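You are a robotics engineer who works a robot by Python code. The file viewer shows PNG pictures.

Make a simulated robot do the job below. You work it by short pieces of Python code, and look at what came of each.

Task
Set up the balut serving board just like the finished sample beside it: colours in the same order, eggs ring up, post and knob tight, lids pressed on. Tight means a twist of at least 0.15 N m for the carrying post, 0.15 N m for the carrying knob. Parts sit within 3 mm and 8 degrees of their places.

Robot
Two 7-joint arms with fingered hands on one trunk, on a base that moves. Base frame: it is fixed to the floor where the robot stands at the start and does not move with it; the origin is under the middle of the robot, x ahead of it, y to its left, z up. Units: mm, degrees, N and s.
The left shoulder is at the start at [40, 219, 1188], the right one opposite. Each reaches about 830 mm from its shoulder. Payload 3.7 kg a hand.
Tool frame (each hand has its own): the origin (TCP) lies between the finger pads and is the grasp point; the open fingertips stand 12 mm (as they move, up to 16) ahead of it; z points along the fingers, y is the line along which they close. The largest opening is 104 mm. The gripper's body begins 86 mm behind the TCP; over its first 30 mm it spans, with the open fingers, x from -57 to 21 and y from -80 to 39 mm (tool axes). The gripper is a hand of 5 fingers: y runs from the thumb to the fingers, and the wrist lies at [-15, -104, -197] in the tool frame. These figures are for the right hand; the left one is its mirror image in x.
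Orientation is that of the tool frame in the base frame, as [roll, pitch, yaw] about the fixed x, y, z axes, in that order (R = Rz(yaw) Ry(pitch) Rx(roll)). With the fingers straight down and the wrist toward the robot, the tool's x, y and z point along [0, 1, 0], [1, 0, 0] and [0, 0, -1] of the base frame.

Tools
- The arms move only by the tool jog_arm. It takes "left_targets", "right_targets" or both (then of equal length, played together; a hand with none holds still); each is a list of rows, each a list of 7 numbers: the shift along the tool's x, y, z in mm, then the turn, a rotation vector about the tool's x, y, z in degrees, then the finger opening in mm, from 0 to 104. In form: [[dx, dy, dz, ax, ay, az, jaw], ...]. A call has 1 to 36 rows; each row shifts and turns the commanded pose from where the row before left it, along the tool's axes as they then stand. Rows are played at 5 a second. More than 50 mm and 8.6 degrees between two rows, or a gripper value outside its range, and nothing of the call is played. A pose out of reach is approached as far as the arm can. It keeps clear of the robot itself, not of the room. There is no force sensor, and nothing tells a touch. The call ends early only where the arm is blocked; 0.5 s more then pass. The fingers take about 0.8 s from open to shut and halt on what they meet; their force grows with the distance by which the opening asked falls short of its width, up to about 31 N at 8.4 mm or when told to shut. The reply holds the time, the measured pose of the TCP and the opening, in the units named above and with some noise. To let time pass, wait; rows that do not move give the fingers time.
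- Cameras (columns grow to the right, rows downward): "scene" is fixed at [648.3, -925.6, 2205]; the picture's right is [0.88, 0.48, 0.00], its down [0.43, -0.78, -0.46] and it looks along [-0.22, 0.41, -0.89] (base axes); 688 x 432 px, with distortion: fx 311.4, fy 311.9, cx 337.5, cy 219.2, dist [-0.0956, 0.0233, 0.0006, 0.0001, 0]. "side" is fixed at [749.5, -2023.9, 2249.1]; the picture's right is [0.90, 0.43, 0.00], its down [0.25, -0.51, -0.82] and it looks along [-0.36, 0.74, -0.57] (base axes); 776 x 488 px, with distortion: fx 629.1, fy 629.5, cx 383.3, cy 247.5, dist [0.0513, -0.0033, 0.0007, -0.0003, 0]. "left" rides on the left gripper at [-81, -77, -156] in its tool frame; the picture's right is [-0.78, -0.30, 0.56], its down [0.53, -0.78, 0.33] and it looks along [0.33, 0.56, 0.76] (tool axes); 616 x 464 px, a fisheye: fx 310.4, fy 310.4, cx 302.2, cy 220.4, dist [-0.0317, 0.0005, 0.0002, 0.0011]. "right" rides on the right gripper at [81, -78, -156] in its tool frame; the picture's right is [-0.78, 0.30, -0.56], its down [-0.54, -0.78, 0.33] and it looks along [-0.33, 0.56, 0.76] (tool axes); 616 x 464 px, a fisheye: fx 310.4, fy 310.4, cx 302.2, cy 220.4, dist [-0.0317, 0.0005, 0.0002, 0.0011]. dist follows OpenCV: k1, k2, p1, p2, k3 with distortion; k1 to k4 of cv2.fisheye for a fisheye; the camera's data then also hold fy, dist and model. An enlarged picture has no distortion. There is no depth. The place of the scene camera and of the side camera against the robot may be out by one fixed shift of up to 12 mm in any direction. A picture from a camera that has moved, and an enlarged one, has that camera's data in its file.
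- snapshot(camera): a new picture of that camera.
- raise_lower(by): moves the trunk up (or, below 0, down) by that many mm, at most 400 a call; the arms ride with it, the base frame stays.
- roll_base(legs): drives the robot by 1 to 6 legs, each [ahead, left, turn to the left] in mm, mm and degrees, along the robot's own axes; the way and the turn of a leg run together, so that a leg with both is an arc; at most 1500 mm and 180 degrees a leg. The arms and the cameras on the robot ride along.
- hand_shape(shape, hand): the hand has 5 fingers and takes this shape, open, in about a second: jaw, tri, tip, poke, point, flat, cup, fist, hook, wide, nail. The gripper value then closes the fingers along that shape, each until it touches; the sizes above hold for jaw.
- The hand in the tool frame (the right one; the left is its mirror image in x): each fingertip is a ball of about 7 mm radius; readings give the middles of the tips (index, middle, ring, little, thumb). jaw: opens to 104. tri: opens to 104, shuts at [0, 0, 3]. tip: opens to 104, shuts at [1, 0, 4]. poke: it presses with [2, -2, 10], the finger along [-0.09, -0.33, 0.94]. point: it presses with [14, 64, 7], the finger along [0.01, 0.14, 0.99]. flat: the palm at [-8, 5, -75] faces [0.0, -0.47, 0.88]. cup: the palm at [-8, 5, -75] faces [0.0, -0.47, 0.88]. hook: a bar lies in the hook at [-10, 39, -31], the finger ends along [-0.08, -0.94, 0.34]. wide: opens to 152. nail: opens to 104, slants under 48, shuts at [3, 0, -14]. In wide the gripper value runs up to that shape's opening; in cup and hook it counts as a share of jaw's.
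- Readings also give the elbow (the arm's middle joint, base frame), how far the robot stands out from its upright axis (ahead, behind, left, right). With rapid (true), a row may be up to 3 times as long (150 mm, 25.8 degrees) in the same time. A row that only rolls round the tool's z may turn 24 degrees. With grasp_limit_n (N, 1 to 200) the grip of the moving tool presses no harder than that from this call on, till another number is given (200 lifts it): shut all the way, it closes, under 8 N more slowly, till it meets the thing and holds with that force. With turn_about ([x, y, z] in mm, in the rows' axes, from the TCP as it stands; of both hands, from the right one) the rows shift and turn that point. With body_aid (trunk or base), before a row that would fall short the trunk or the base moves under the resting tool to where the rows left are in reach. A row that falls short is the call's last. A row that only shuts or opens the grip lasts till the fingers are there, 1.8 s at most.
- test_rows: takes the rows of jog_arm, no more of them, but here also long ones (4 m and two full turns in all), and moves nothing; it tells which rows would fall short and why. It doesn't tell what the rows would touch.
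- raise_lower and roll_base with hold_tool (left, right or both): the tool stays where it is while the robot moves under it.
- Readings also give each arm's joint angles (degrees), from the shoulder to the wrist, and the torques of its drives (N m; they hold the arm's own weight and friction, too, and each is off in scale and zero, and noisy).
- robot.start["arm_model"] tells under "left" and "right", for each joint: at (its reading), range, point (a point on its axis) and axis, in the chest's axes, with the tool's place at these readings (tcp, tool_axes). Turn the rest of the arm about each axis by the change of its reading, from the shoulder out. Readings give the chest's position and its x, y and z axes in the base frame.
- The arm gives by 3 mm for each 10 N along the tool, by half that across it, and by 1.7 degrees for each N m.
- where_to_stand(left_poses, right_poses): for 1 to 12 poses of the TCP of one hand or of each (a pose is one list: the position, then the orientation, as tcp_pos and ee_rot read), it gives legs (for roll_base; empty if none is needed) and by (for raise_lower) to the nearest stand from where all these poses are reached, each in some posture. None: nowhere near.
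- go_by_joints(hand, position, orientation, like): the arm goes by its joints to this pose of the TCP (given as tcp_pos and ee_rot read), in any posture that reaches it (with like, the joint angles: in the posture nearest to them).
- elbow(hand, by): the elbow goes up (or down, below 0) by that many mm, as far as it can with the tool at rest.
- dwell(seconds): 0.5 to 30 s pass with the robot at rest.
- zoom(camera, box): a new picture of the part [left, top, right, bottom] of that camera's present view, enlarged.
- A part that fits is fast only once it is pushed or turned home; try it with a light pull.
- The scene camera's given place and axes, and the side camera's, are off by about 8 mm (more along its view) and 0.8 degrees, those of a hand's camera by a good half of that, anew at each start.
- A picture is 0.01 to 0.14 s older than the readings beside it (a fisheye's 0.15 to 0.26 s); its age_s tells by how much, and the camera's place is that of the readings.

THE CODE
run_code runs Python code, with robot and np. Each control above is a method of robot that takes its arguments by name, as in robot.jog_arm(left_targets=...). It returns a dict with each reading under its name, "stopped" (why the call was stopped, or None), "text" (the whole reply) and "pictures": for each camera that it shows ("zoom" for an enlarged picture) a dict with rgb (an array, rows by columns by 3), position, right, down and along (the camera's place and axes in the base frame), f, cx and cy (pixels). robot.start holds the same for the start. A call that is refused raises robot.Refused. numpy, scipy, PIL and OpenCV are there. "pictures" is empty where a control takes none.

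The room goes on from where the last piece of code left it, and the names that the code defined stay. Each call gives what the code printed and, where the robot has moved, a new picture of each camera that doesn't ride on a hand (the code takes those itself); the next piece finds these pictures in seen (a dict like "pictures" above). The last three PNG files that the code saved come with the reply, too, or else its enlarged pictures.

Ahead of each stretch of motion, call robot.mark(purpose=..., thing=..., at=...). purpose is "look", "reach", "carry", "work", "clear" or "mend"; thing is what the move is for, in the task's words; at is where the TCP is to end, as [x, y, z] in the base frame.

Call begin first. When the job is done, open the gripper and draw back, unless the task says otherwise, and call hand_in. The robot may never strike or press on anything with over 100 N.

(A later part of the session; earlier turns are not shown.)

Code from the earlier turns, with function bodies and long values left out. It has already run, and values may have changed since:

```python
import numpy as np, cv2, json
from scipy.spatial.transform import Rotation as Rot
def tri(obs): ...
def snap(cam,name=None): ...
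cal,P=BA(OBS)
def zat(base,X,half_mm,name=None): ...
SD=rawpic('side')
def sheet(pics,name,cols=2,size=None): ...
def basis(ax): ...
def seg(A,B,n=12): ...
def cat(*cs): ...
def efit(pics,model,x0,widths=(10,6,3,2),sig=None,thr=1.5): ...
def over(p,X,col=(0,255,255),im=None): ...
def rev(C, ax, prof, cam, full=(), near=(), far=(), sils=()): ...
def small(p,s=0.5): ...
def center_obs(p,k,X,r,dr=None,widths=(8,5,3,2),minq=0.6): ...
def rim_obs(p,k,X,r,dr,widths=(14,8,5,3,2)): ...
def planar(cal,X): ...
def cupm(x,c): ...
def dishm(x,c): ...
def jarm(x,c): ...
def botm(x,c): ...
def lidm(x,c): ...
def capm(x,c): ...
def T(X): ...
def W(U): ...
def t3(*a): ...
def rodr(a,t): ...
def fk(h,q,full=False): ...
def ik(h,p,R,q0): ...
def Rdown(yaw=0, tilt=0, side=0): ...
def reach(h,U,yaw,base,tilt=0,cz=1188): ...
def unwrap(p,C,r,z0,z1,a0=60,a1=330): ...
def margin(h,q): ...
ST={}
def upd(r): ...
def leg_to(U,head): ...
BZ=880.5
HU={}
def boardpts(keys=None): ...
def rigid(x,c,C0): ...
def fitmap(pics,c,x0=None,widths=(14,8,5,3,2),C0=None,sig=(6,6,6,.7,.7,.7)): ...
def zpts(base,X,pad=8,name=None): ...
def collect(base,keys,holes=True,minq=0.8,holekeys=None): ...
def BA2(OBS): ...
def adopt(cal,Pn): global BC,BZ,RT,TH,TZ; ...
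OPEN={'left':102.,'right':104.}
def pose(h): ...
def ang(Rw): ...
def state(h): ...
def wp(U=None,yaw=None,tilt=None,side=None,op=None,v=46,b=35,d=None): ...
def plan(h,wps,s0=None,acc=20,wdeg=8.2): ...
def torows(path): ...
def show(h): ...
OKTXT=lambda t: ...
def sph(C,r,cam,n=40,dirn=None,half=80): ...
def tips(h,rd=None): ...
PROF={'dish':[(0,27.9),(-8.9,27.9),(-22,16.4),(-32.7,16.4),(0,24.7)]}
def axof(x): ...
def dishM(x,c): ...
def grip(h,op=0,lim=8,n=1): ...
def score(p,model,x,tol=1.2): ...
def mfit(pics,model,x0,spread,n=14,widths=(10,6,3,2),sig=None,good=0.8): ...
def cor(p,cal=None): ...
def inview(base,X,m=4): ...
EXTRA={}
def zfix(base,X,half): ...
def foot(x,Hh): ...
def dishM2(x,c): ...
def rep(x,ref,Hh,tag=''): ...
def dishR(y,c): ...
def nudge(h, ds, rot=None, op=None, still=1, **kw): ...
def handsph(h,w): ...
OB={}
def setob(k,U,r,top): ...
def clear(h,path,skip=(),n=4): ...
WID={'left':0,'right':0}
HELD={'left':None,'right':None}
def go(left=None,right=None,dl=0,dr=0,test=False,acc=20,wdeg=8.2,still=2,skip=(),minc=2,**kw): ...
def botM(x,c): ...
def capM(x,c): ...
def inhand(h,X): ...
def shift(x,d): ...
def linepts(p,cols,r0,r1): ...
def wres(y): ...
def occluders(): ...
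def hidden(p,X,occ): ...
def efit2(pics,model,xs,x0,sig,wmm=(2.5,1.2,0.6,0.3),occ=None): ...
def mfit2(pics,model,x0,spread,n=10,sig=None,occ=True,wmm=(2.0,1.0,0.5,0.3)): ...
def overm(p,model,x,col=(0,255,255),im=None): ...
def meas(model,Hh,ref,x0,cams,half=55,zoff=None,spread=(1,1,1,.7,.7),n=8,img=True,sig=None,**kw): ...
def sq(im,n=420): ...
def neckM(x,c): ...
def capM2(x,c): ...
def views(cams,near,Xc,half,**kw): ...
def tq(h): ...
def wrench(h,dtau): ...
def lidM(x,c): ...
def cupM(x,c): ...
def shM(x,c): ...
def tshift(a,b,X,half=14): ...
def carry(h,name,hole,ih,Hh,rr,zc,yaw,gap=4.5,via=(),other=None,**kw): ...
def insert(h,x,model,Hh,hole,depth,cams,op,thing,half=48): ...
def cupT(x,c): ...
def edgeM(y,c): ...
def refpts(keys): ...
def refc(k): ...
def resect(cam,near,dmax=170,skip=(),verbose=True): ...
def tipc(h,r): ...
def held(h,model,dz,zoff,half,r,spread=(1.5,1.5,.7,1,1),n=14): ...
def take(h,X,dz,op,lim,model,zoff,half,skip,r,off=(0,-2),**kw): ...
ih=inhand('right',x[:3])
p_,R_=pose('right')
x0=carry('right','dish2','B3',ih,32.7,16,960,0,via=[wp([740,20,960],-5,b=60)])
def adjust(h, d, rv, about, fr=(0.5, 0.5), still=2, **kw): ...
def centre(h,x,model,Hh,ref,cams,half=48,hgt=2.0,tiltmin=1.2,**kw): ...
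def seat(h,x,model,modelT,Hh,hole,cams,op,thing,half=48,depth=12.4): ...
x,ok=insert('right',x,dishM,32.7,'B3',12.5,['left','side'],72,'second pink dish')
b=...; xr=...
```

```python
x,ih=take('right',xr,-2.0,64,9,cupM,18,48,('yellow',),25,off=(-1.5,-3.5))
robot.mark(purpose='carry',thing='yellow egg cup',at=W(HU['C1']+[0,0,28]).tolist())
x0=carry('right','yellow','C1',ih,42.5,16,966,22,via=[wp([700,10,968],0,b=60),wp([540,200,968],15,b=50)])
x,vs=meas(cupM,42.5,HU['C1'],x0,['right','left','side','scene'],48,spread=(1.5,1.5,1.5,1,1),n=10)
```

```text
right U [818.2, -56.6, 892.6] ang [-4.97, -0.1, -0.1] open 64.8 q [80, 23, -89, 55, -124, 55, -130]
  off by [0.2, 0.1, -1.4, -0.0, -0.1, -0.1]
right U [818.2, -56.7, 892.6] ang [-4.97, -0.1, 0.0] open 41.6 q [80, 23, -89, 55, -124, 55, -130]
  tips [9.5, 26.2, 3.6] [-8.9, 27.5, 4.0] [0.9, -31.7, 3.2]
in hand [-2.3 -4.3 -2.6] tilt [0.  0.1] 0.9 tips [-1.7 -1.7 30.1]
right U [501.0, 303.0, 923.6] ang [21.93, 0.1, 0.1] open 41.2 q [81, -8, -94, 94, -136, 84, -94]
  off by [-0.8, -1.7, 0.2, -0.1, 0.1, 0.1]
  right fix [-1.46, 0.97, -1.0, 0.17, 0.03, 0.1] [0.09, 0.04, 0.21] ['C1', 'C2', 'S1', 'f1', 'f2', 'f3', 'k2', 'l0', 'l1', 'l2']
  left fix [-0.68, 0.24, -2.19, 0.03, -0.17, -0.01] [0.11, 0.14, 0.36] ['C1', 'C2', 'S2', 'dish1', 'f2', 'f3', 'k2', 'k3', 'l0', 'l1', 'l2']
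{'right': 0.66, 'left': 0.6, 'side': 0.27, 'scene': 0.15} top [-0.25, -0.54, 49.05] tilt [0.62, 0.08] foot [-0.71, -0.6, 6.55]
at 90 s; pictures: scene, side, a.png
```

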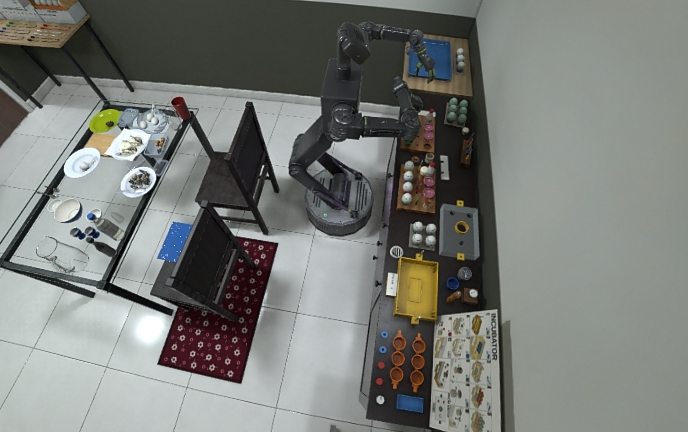

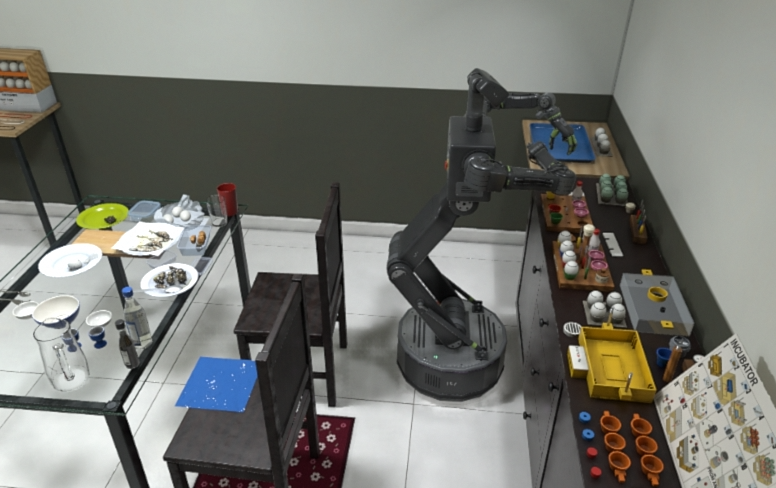

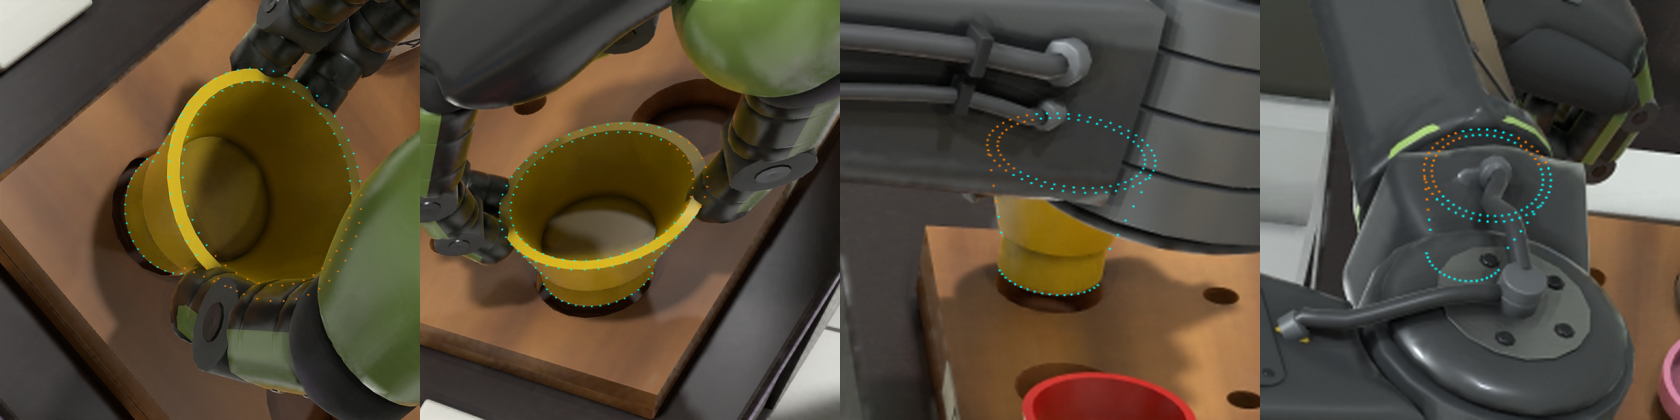

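```python
def cupF(x,c): return rev(x[:3],axof(x),PROF['cup'],c,full=(0,3),near=((2,80),),sils=((0,1),(1,2)))
x=centre('right',x,cupF,42.5,HU['C1'],['right','left','side'],48)
x,ok=seat('right',x,cupF,cupT,42.5,'C1',['right','left'],68,'yellow egg cup')
```

```text
right U [500.9, 303.3, 919.3] ang [21.93, 0.1, 0.1] open 41.2 q [80, -8, -95, 94, -137, 84, -94]
  right fix [-1.69, -0.04, -1.33, 0.01, 0.23, 0.08] [0.09, 0.04, 0.2] ['C1', 'C2', 'S1', 'f1', 'f2', 'f3', 'k2', 'l0', 'l1', 'l2']
  left fix [-0.2, 0.54, -1.23, 0.02, -0.28, 0.02] [0.11, 0.14, 0.35] ['C1', 'C2', 'S2', 'dish1', 'f2', 'f3', 'k2', 'k3', 'l0', 'l1', 'l2']
{'right': 0.79, 'left': 0.69, 'side': 0.37} top [0.5, -0.48, 44.98] tilt [0.29, 0.28] foot [0.29, -0.69, 2.48]
right U [501.8, 305.5, 905.3] ang [21.83, 0.1, 0.1] open 41.2 q [76, -8, -94, 93, -140, 84, -95]
  right fix [-1.64, 0.9, 2.94, -0.04, -0.08, 0.03] [0.16, 0.05, 0.35] ['C1', 'f1', 'f2', 'f3', 'l0', 'l1', 'l2']
  left fix [-0.24, 0.57, -1.66, 0.04, -0.08, -0.06] [0.1, 0.13, 0.33] ['C1', 'C2', 'dish1', 'f2', 'f3', 'k2', 'k3', 'l0', 'l1', 'l2']
{'right': 0.31, 'left': 0.82} top [0.55, 0.86, 31.51] tilt [0.31, 0.43] foot [0.32, 0.54, -10.99]
right U [501.4, 305.7, 905.7] ang [21.93, 0.1, 0.1] open 69.4 q [77, -8, -94, 93, -140, 84, -95]
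  tips [8.3, 40.8, 3.5] [-8.5, 40.6, 4.8] [0.1, -41.9, 2.9]
at 94 s; pictures: scene, side, a.png
```

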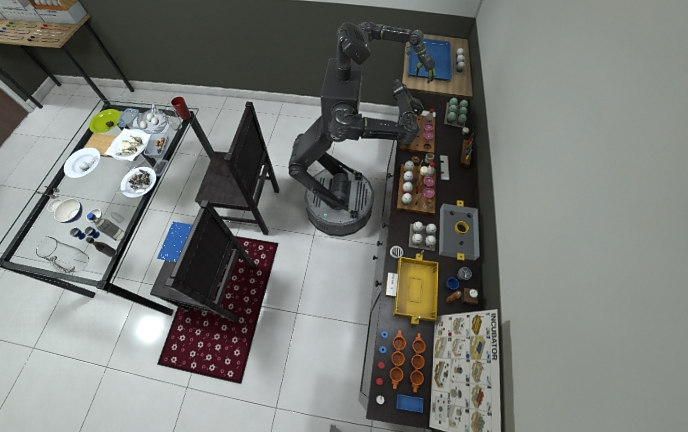

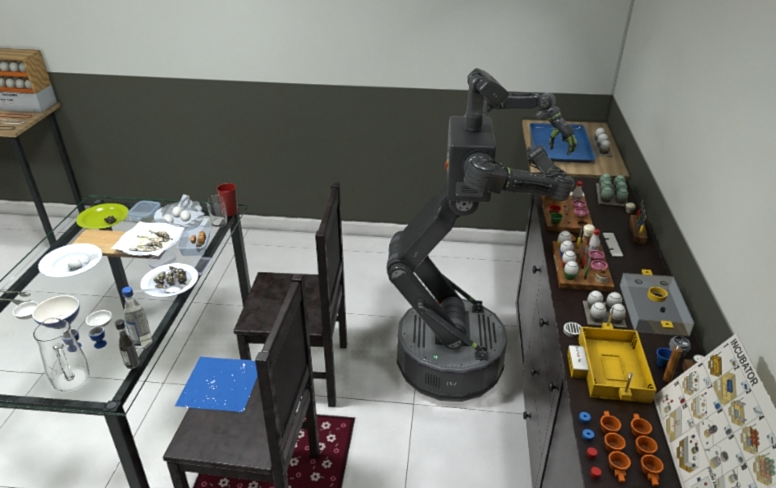

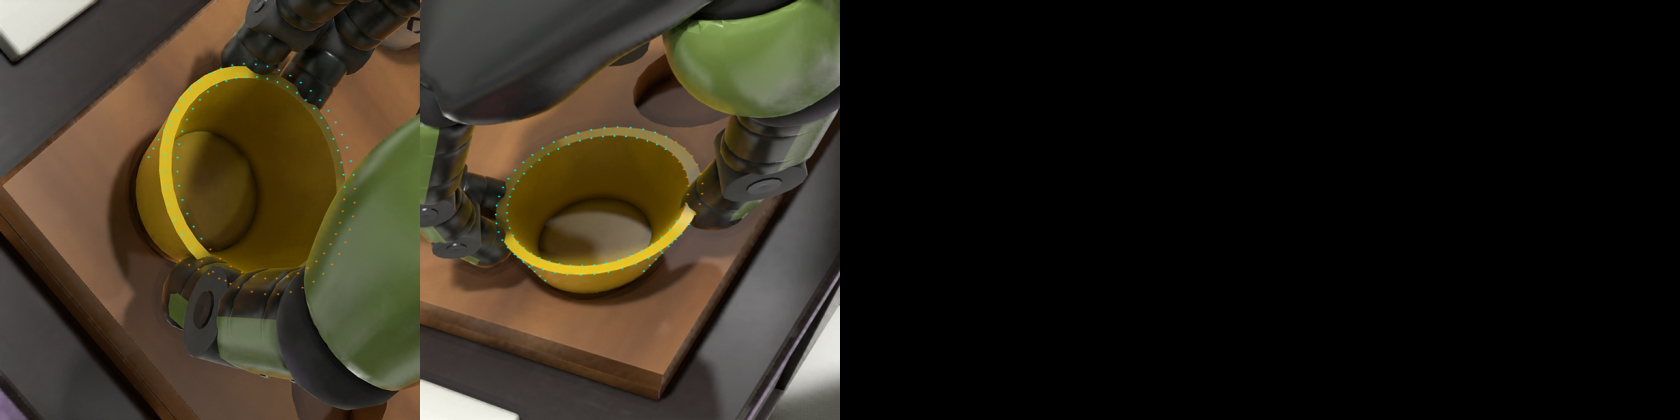

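```python
setob('yellow',HU['C1'],26,BZ+30.5); JR=T(P['jar'])
PROF['jar']=[(0,20.9),(-40.6,20.85),(0,17.7)]
def jarM(x,c): return rev(x[:3],axof(x),PROF['jar'],c,full=(0,2),near=((1,80),),sils=((0,1),))
def jarT(x,c): return rev(x[:3],axof(x),PROF['jar']+[(-26,20.87)],c,full=(0,2),sils=((0,3),))
robot.mark(purpose='reach',thing='salt jar',at=W(JR).tolist())
o=Rdown(14)@np.array([-1.5,-3.5,0])
go(right=[wp(d=[0,0,45],b=20),wp([JR[0]-o[0]-10,JR[1]-o[1]+15,955],14,0,0,60,b=25),wp(JR-o+[0,0,18],v=30)])
b=snap('right'); zc=zat(b,P['jar']-[0,0,18],45); xr,sc,Q=mfit2([zc],jarM,P['jar'],[1.5,1.5,1],n=6); print(T(xr),sc)
x_,vs=meas(cupT,42.5,HU['C1'],x,['left'],48,img=False,spread=(.5,.5,.7,.5,.5),skip=('jar',))
sheet([sq(overm(vs[0],cupT,x_)),sq(overm(zc,jarM,xr))],'a.png',cols=2)
```

```text
right clearance [('yellow', 3), ('jar', 11), ('board', 16), ('bottle_n', 25)]
right U [624.6, 27.9, 911.7] ang [14.43, -0.2, -0.0] open 61.5 q [76, 38, -88, 109, -136, 70, -114]
  off by [-0.2, -1.8, -1.0, 0.4, -0.2, -0.0]
[621.9  26.6 893.3] 0.99
  left fix [-0.36, 0.64, -1.16, 0.04, -0.24, 0.0] [0.07, 0.09, 0.22] ['C2', 'S1', 'S2', 'S3', 'dish1', 'f1', 'f2', 'f3', 'k2', 'k3', 'l0', 'l1', 'l2']
{'left': 0.88} top [0.17, 1.47, 30.85] tilt [0.22, -0.19] foot [0.0, 1.62, -11.65]
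at 97 s; pictures: scene, side, a.png
```

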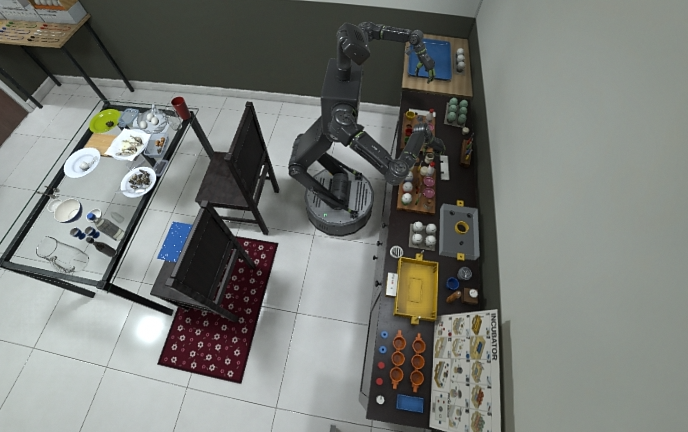

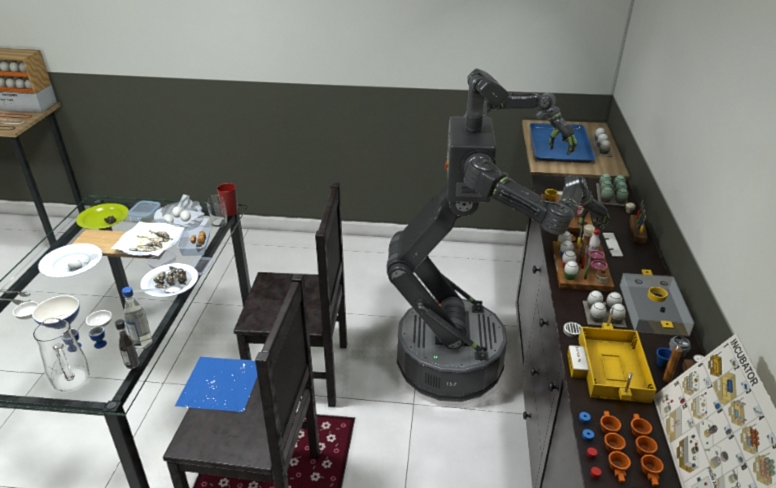

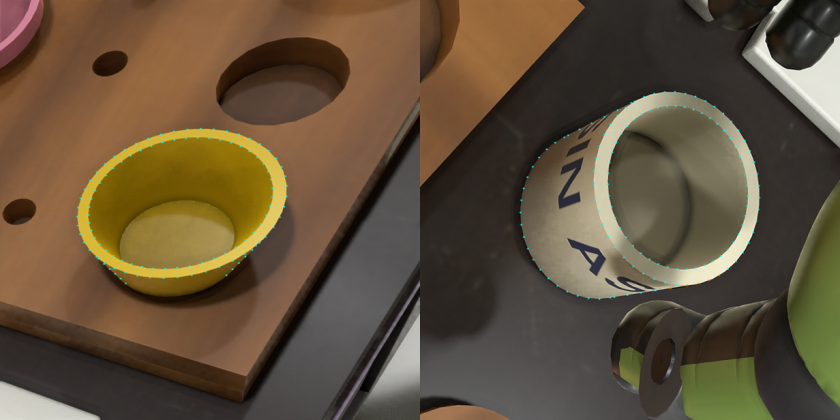

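```python
EXTRA.pop('jar')
x,ih=take('right',xr,-4.5,54,10,jarM,18,45,('jar',),21,off=(-1.5,-3.5))
robot.mark(purpose='carry',thing='salt jar',at=W(HU['B4']+[0,0,24]).tolist())
x0=carry('right','jar','B4',ih,40.6,21,945,-14)
x,vs=meas(jarM,40.6,HU['B4'],x0,['right','left','side','scene'],45,spread=(1.5,1.5,1.5,1,1),n=10)
```

```text
right U [625.8, 29.3, 888.6] ang [14.23, 0.2, 0.0] open 53.5 q [74, 38, -89, 108, -139, 68, -113]
  off by [0.9, 0.3, -0.2, -0.2, 0.2, 0.0]
right U [625.8, 29.2, 888.6] ang [14.23, 0.2, 0.0] open 33.8 q [74, 38, -89, 108, -139, 68, -113]
  tips [8.0, 23.1, 3.9] [-8.7, 23.9, 3.8] [-0.2, -26.9, 2.6]
in hand [-0.9 -3.4 -5.8] tilt [0.  0.3] 0.98 tips [-1.5 -1.  25.9]
right U [611.4, 103.7, 918.3] ang [-13.97, -0.0, -0.1] open 34.5 q [77, 17, -88, 101, -140, 97, -82]
{'right': 0.78, 'left': 0.83, 'side': 0.58, 'scene': 0.6} top [1.16, -1.14, 44.61] tilt [0.49, -0.46] foot [0.81, -0.81, 4.01]
at 102 s; pictures: scene, side, a.png
```

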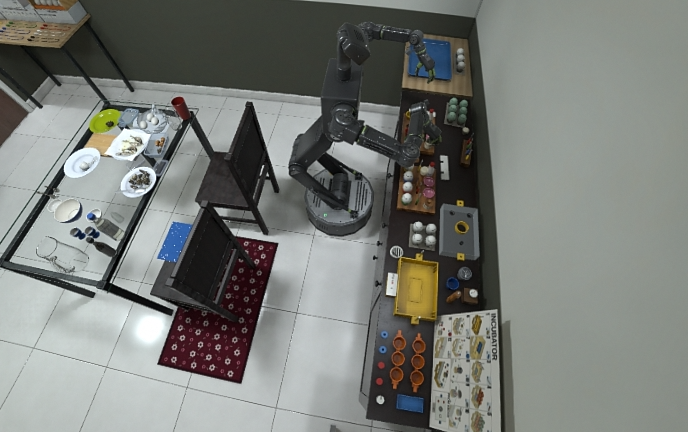

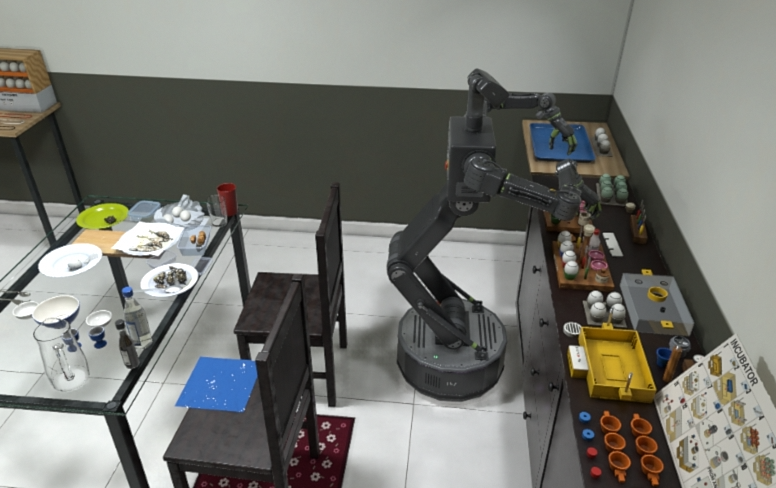

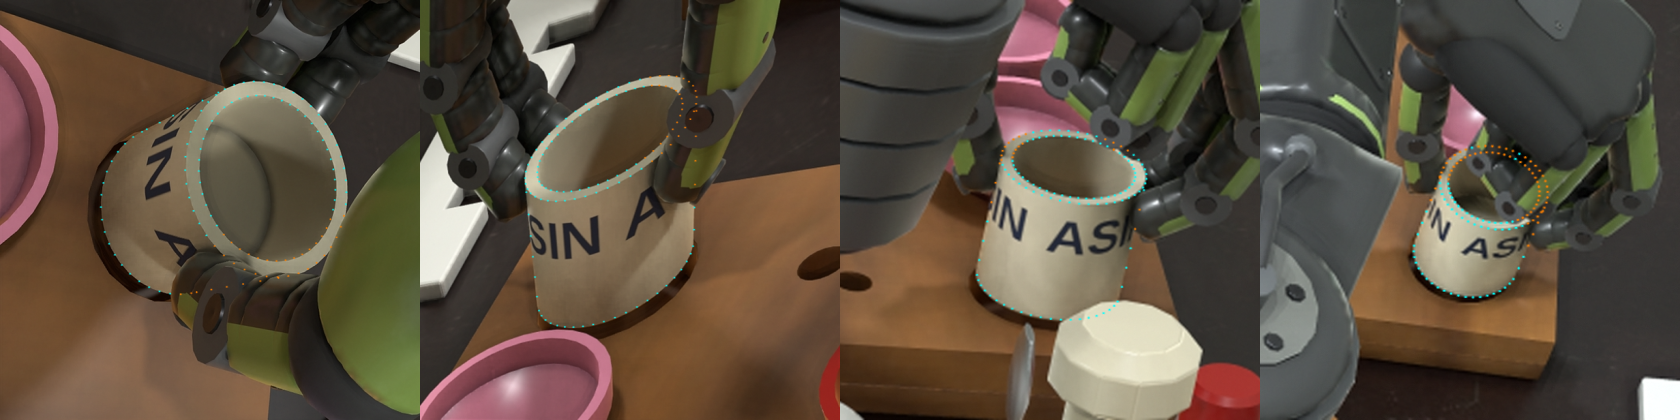

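```python
x,ok=seat('right',x,jarM,jarT,40.6,'B4',['right','left','side','scene'],58,'salt jar',45)
if ok:
    setob('jar',HU['B4'],21,BZ+28.5); LD=T(P['lid']); EXTRA.pop('lid')
    robot.mark(purpose='reach',thing='lid of the salt jar',at=W(LD).tolist())
    o=Rdown(-5)@np.array([-1.5,-3,0])
    go(right=[wp(d=[0,0,35],b=15),wp([LD[0]-o[0],LD[1]-o[1],938],-5,0,0,36,b=18),wp(LD-o+[0,0,20],v=25)])
    b=snap('right'); zc=zat(b,P['lid']-[0,0,10],35); xr,sc,Q=mfit2([zc],lidM,P['lid'],[1.5,1.5,1],n=6); print(T(xr),sc)
    XJ,vs=meas(jarT,40.6,HU['B4'],x,['left','right'],45,img=False,spread=(.5,.5,.7,.3,.3))
    sheet([sq(overm(p,jarT,XJ)) for p in vs]+[sq(overm(zc,lidM,xr))],'a.png',cols=3)
```

```text
right U [612.0, 105.8, 916.3] ang [-13.97, -0.1, -0.0] open 34.5 q [76, 17, -88, 101, -140, 97, -82]
  left fix [-0.53, 0.56, -0.57, 0.09, -0.01, -0.09] [0.19, 0.2, 0.2] ['B4', 'S2', 'S3', 'S4', 'dish1', 'f1', 'k0', 'k1', 'k2', 'r1', 'r2']
{'right': 0.86, 'left': 0.82, 'side': 0.67, 'scene': 0.59} top [-0.08, 0.26, 43.63] tilt [0.4, -0.47] foot [-0.37, 0.59, 3.03]
right U [612.1, 103.3, 900.5] ang [-13.97, -0.1, -0.1] open 34.5 q [75, 17, -89, 100, -141, 95, -81]
{'right': 0.82, 'left': 0.89, 'side': 0.77, 'scene': 0.29} top [0.78, -0.63, 28.11] tilt [0.61, -0.12] foot [0.35, -0.55, -12.49]
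right U [612.2, 103.3, 901.0] ang [-13.97, -0.1, -0.1] open 57.7 q [75, 17, -89, 100, -141, 95, -81]
  tips [9.5, 36.0, 4.2] [-9.3, 36.7, 4.4] [-0.2, -37.0, 3.1]
right clearance [('jar', 3), ('lid', 8), ('board', 11), ('s_sp0', 28)]
right U [551.2, 19.0, 895.5] ang [-5.07, 0.1, 0.0] open 34.9 q [72, 36, -91, 123, -145, 91, -85]
  off by [-1.3, 1.4, -0.1, -0.1, 0.1, 0.0]
[549.7  16.8 875.6] 0.97
{'left': 0.92, 'right': 0.97} top [0.63, -0.14, 27.94] tilt [-0.21, 0.04] foot [0.77, -0.17, -12.66]
at 108 s; pictures: scene, side, a.png
```

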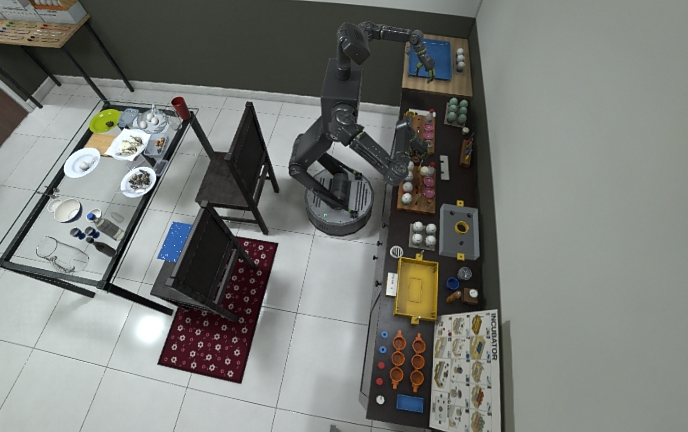

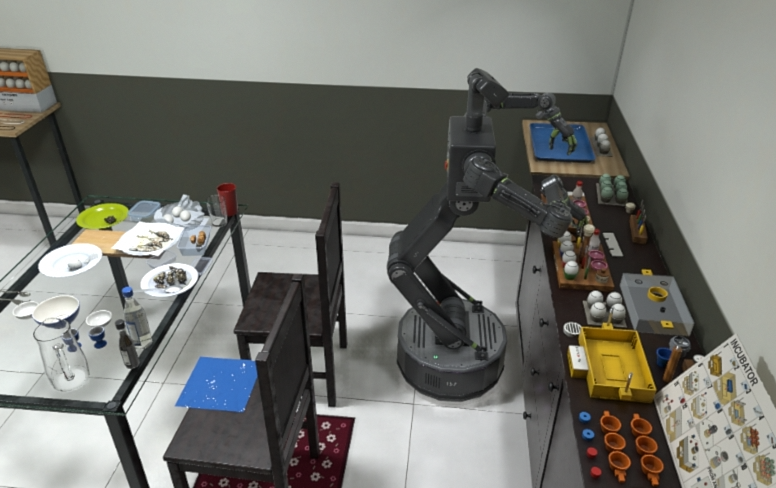

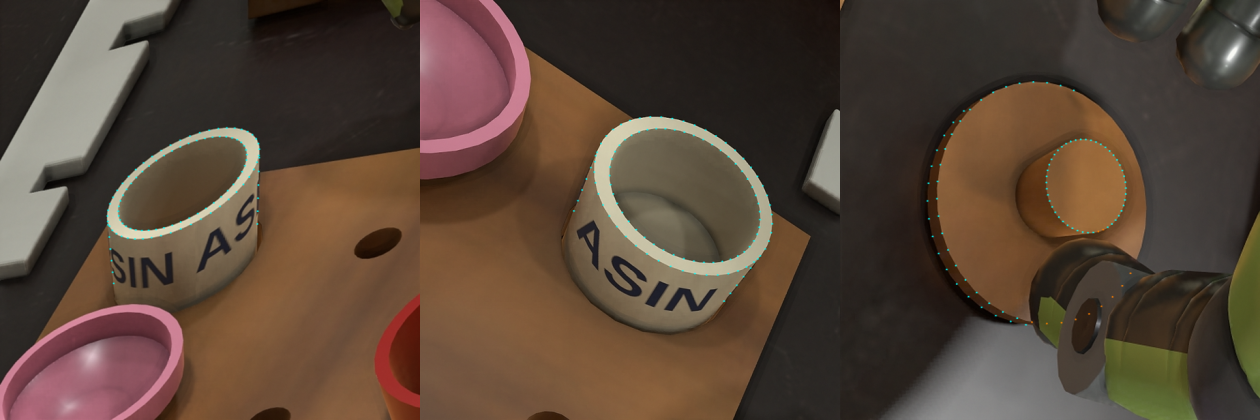

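```python
x,ih=take('right',xr,-0.8,28,12,lidM,10,35,('lid',),8,off=(-1,-2),spread=(1.2,1.2,.7,1.5,1.5))
```

```text
right U [551.9, 17.8, 876.2] ang [-5.17, 0.1, -0.0] open 28.0 q [70, 36, -93, 122, -148, 89, -84]
  off by [0.1, 0.1, 1.4, -0.1, 0.1, -0.0]
right U [551.9, 17.8, 876.5] ang [-5.07, 0.1, 0.0] open 7.4 q [70, 36, -93, 122, -148, 89, -84]
  tips [8.1, 5.8, 3.9] [-8.5, 12.6, 5.5] [1.4, -12.9, 3.0]
in hand [-2.6 -2.5  0.5] tilt [-0. -0.] 0.89 tips [-4.1 -0.4 13.7]
at 110 s; pictures: scene, side, a.png
```

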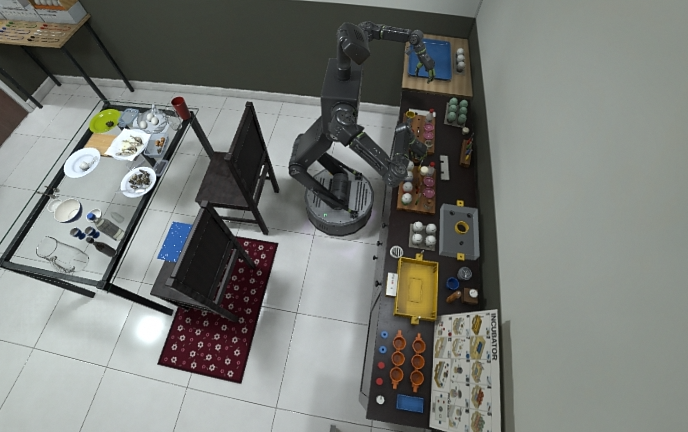

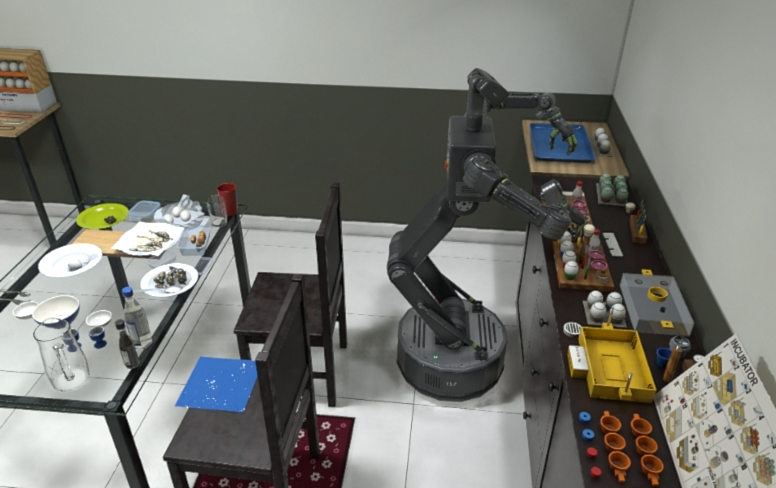

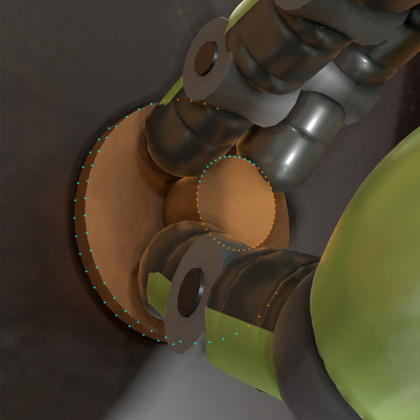

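```python
HU['JM']=T(XJ[:3]); robot.mark(purpose='carry',thing='lid of the salt jar',at=W(HU['JM']+[0,0,18]).tolist())
OB.pop('lid'); WID['right']=14; HELD['right']=(5,21)
tgt=HU['JM']+[0,0,21.4+4]-Rdown(-5)@ih; s=state('right'); JM=HU.pop('JM')
go(right=[wp([s[0],s[1],950],v=28,b=22),wp([tgt[0],tgt[1],952],b=14),wp(tgt,v=15)])
x,vs=meas(lidM,21.4,JM,np.r_[W(JM+[0,0,25.4]),0,0],['right','left','side','scene'],36,zoff=20,spread=(1.5,1.5,1.5,2,2),n=12)
```

```text
right clearance [('jar', 4), ('s_sp0', 26), ('s_egg0', 31), ('board', 33)]
right U [612.2, 104.1, 931.0] ang [-5.07, 0.1, 0.0] open 7.5 q [78, 20, -88, 104, -138, 91, -89]
  off by [0.4, -1.7, -1.8, 0.0, 0.0, 0.0]
{'right': 0.55, 'left': 0.42, 'side': 0.4, 'scene': 0.32} top [0.46, 0.89, 23.28] tilt [1.69, 0.41] foot [-0.17, 0.74, 1.89]
at 112 s; pictures: scene, side, a.png
```

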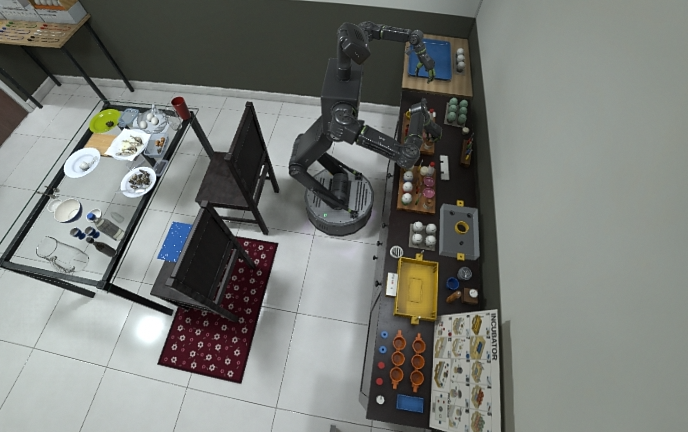

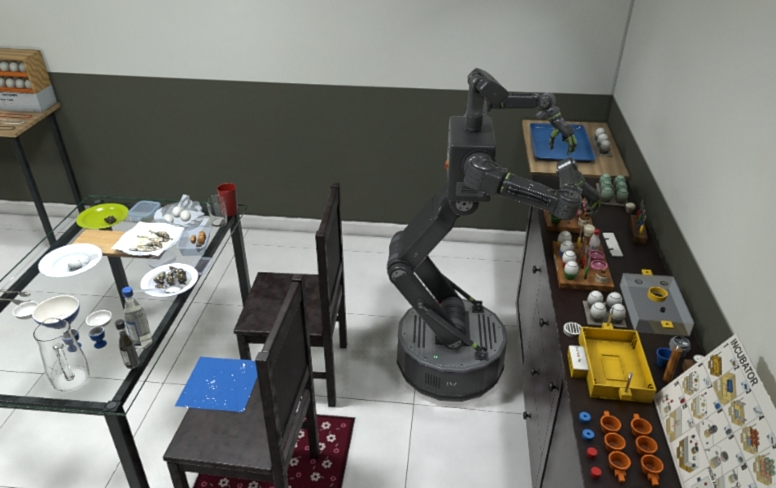

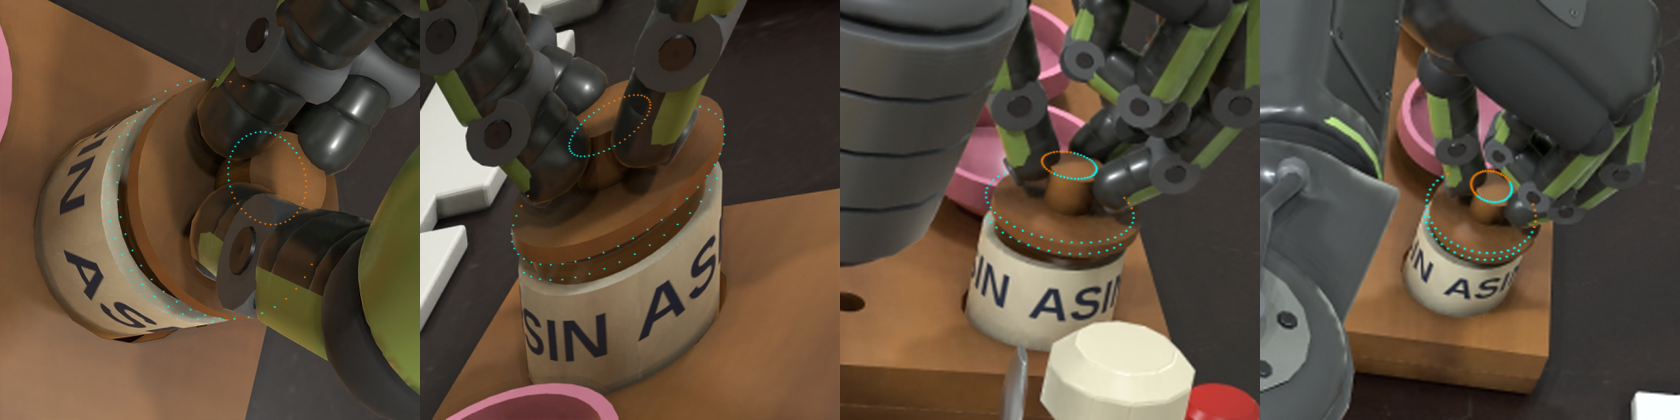

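```python
def fromhand(h,ih,p):
    s=state(h); X=W(s[:3]+Rdown(*s[3:6])@ih); x,C0=p['fix']; return Rot.from_rotvec(np.radians(x[3:6])).as_matrix().T@(X-C0-x[:3])+C0
X0=fromhand('right',ih,vs[0]); print(T(X0)-JM)
x,sc,Q=mfit2(vs,lidM,np.r_[X0,0,0],[.6,.6,.6,1.5,1.5],n=16,wmm=(1.2,.8,.5,.3)); rep(x,JM,21.4,str(Q))
sheet([sq(overm(p,lidM,x)) for p in vs],'a.png',cols=4)
```

```text
[-0.5 -3.2 25.7]
[0.38, 0.35, 0.37, 0.45] top [0.37, -4.27, 26.59] tilt [-2.31, -1.53] foot [1.23, -3.69, 5.21]
at 112 s; pictures: a.png
```

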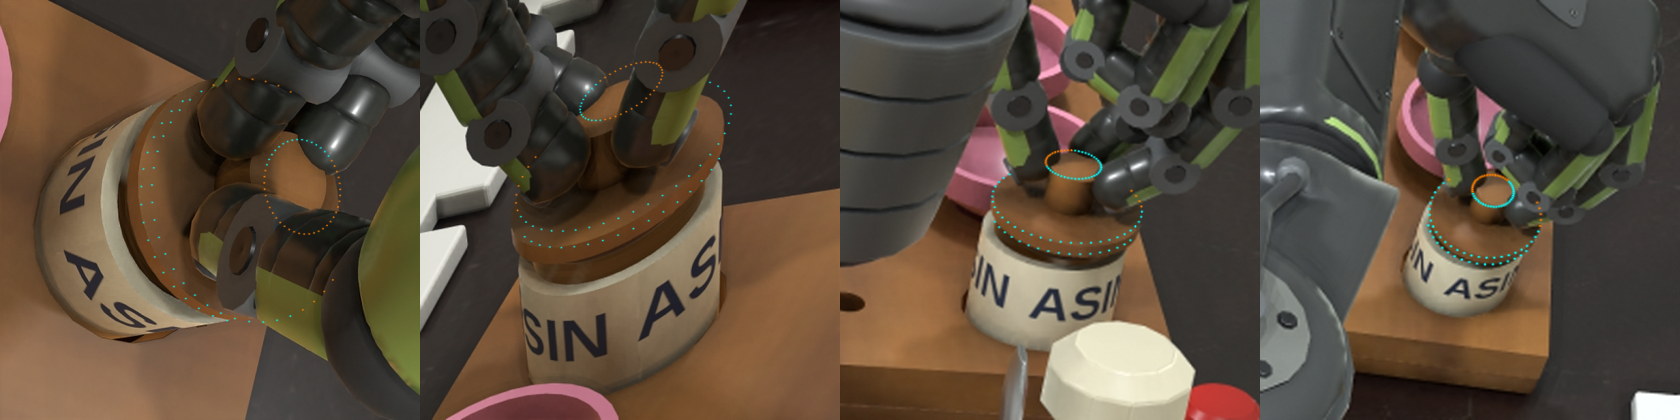

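```python
X0,e=tri([(cor(vs[0]),(422,258)),(cor(vs[2]),(413.5,191)),(cor(vs[1]),(289,158))]); print(T(X0)-JM,e)
x,sc,Q=mfit2(vs,lidM,np.r_[X0,0,0],[.5,.5,.5,2,2],n=20,wmm=(1.0,.7,.5,.3)); rep(x,JM,21.4,str(Q))
sheet([sq(overm(p,lidM,x),616) for p in vs[:3]],'a.png',cols=3)
```

```text
[ 0.8 -1.9 24.9] [0.7, 0.1, 0.8]
[0.69, 0.74, 0.57, 0.4] top [1.83, -2.24, 24.58] tilt [2.06, -1.53] foot [1.06, -1.67, 3.2]
at 112 s; pictures: a.png
```

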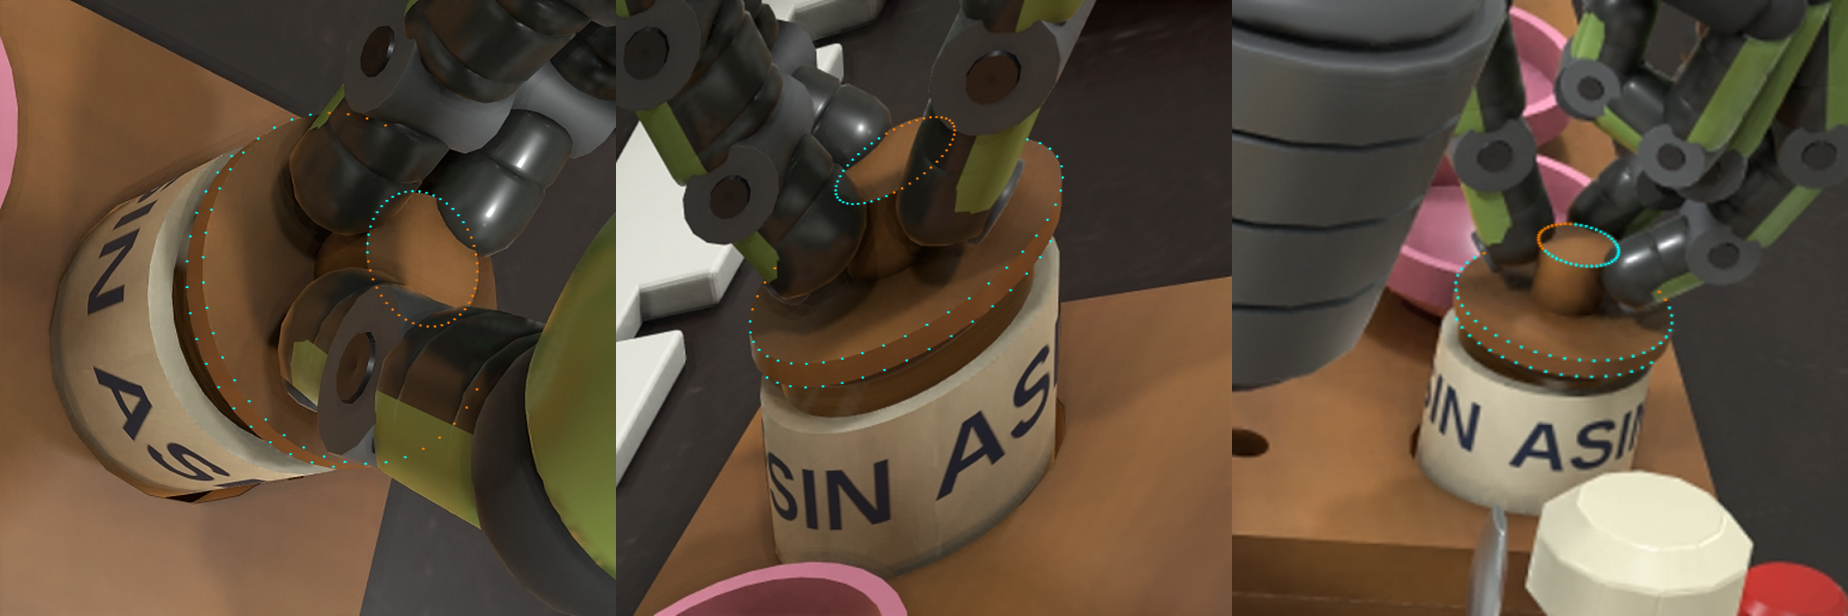

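```python
F=foot(x,21.4); f=F-JM; t=T([x[3],x[4],0]); adjust('right',[-f[0],-f[1],1.0-f[2]],[t[1],-t[0],0],F-state('right')[:3])
def meas(model,Hh,ref,x0,cams,half=55,zoff=None,spread=(1,1,1,.7,.7),n=8,img=True,sig=None,wmm=(2.0,1.0,0.5,0.3),size=420,**kw):
    Xc=np.array(x0[:3])-[0,0,Hh/2 if zoff is None else zoff]
    vs=views(cams,ref,Xc,half,verbose=False,**kw)
    x,sc,Q=mfit2(vs,model,x0,list(spread),n=n,sig=sig,wmm=wmm); rep(x,ref,Hh,str(dict(zip(cams,Q))))
    if img: sheet([sq(overm(p,model,x),size) for p in vs],'a.png',cols=len(vs))
    return x,vs
x,vs=meas(lidM,21.4,JM,np.r_[W(JM+[0,0,22.4]),0,0],['right','left','side'],36,zoff=20,spread=(.6,.6,.6,1,1),n=14,wmm=(1,.7,.5,.3),size=500)
```

```text
right U [611.6, 105.8, 930.2] ang [-4.93, 1.9, -1.2] open 7.6 q [78, 18, -89, 104, -140, 93, -88]
{'right': 0.87, 'left': 0.78, 'side': 0.73} top [0.23, 0.33, 23.66] tilt [0.23, -1.11] foot [0.14, 0.75, 2.26]
at 113 s; pictures: scene, side, a.png
```

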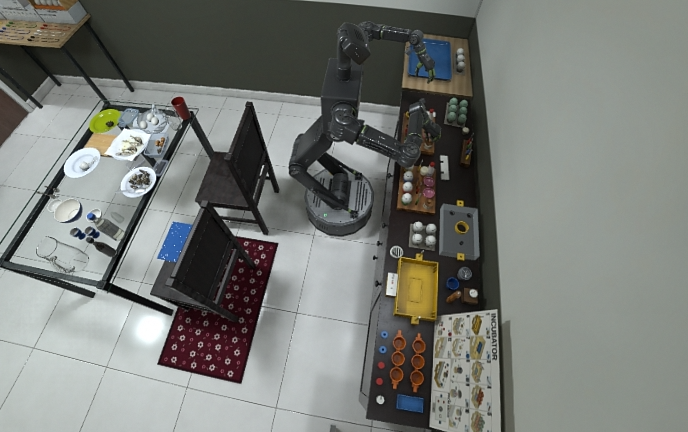

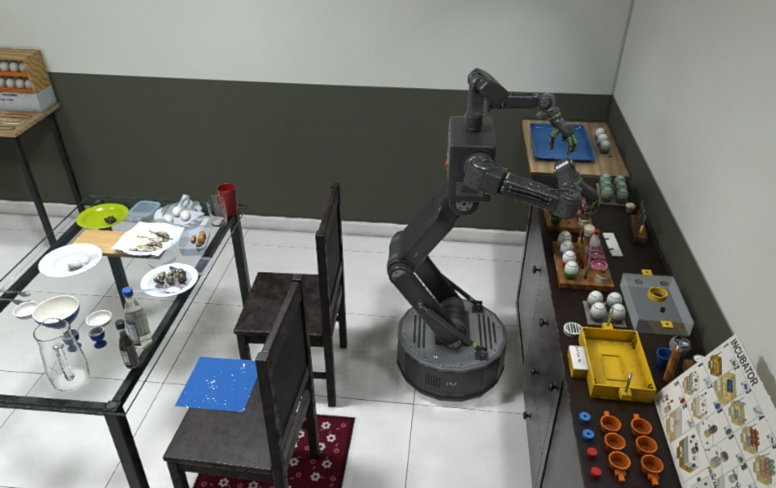

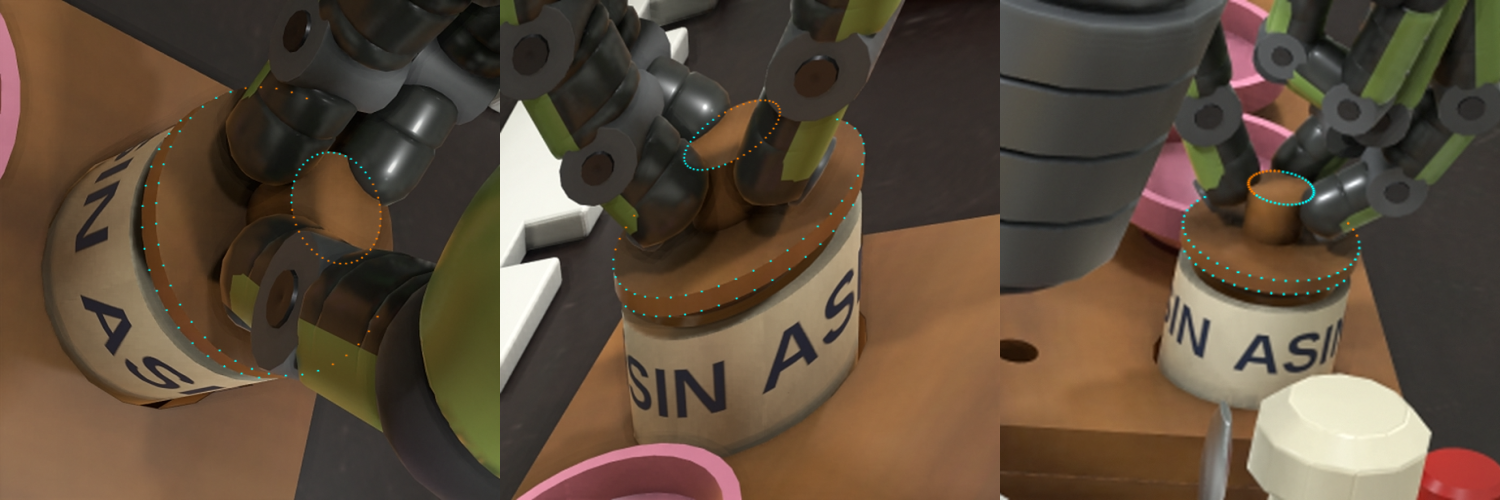

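```python
robot.mark(purpose='work',thing='lid of the salt jar',at=W(state('right')[:3]+[0,0,-6]).tolist())
t0_=tq('right')
nudge('right',[[-0.15,-0.6,-1.5],[0,0,-2],[0,0,-2],[0,0,-3],[0,0,-3],[0,0,-3]],still=2,grasp_limit_n=16); print(wrench('right',tq('right')-t0_)); print(ST['right_fingertips'])
x,vs=meas(lidM,17.8,JM,np.r_[W(JM+[0,0,18.4]),0,0],['right','left','side'],36,zoff=20,spread=(.6,.6,.6,1,1),n=12,wmm=(1,.7,.5,.3),size=500)
```

```text
right U [610.2, 107.5, 920.9] ang [-4.83, 2.1, -1.0] open 7.9 q [78, 18, -90, 103, -141, 91, -88]
(array([ 0.4, -0.4, -9.4]), array([ 0.2, -0.1, -0. ]))
[[7.8, 2.9, 1.7], [-9.9, 11.3, 3.1], [-24.1, -4.0, -66.1], [-36.8, -4.4, -70.7], [0.3, -11.0, 2.3]]
{'right': 0.86, 'left': 0.77, 'side': 0.76} top [0.83, -0.09, 17.76] tilt [-0.07, -0.1] foot [0.85, -0.06, -0.04]
at 115 s; pictures: scene, side, a.png
```

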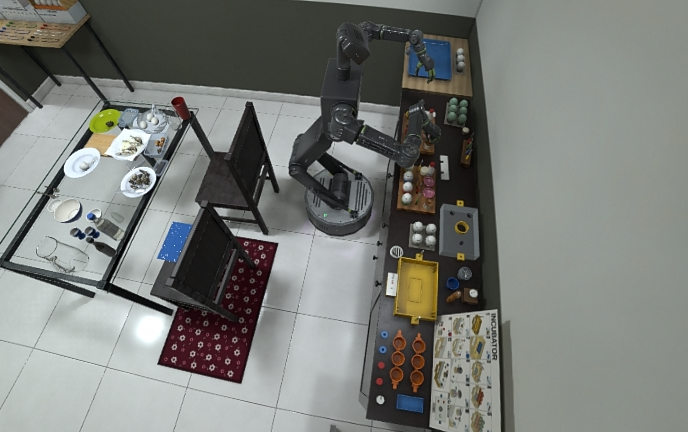

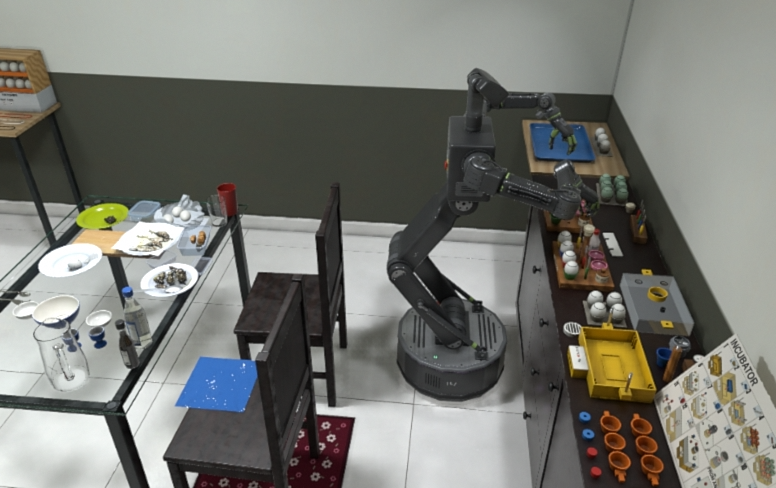

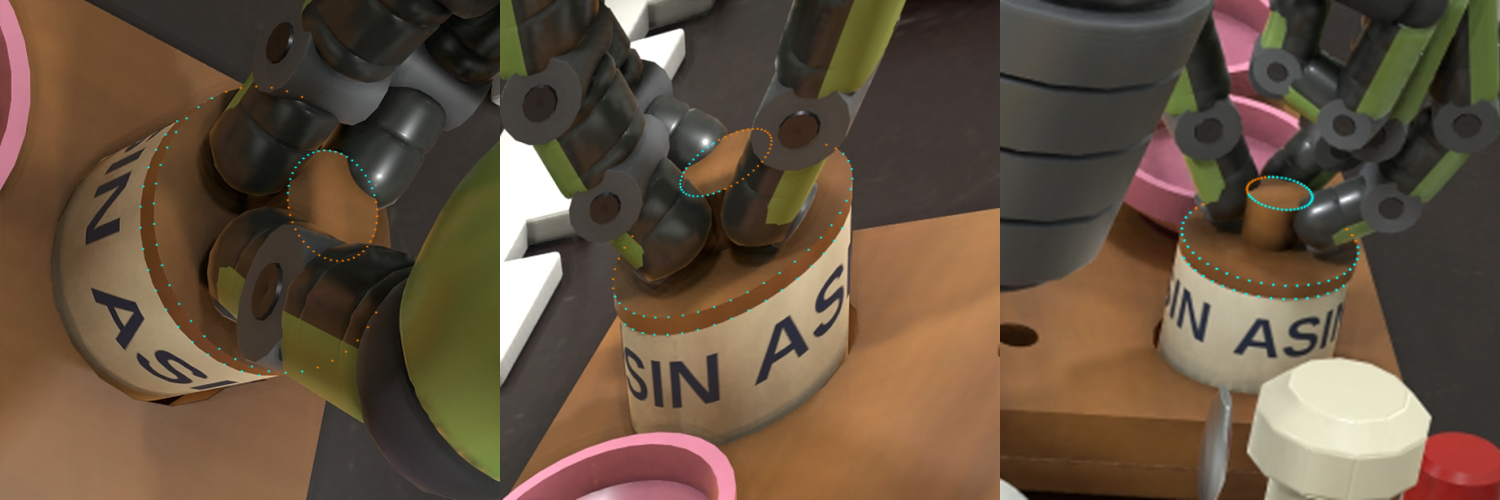

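```python
Xl=W(HU['B4']+[0,0,12]); pa_=[zat(SD,Xl,40),zat(snap('left'),Xl,40)]
nudge('right',[[0,0,-2.5],[0,0,-2]],still=1); print(wrench('right',tq('right')-t0_))
nudge('right',[[0,0,4],[0,0,4],[0,0,4],[0,0,2.5]],still=2); print(wrench('right',tq('right')-t0_))
pb_=[zat(SD,Xl,40),zat(snap('left'),Xl,40)]
print(tshift(pa_[0],pb_[0],W(HU['B4']+[-3,-20,14])))
x,vs=meas(lidM,17.8,JM,np.r_[W(JM+[0,0,20]),0,0],['right','left','side'],36,zoff=20,spread=(.6,.6,1,1,1),n=12,wmm=(1,.7,.5,.3),size=500)
```

```text
right U [610.4, 108.1, 919.9] ang [-4.74, 2.3, -0.8] open 7.6 q [78, 18, -90, 103, -142, 91, -88]
(array([ -0.3,  -4.1, -15.3]), array([ 0.7, -0.5,  0.2]))
right U [609.9, 106.9, 924.3] ang [-5.22, 2.2, -1.3] open 5.9 q [78, 18, -90, 104, -141, 92, -88]
(array([-1.5, -1.8,  1.6]), array([ 0.2, -0.2,  0.1]))
(array([11.8, -4.8]), 0.98, 'px per mm up', array([ 0.7, -3.3]))
{'right': 0.44, 'left': 0.36, 'side': 0.45} top [0.51, -0.62, 19.83] tilt [0.21, 3.54] foot [0.45, -1.72, 2.06]
at 118 s; pictures: scene, side, a.png
```

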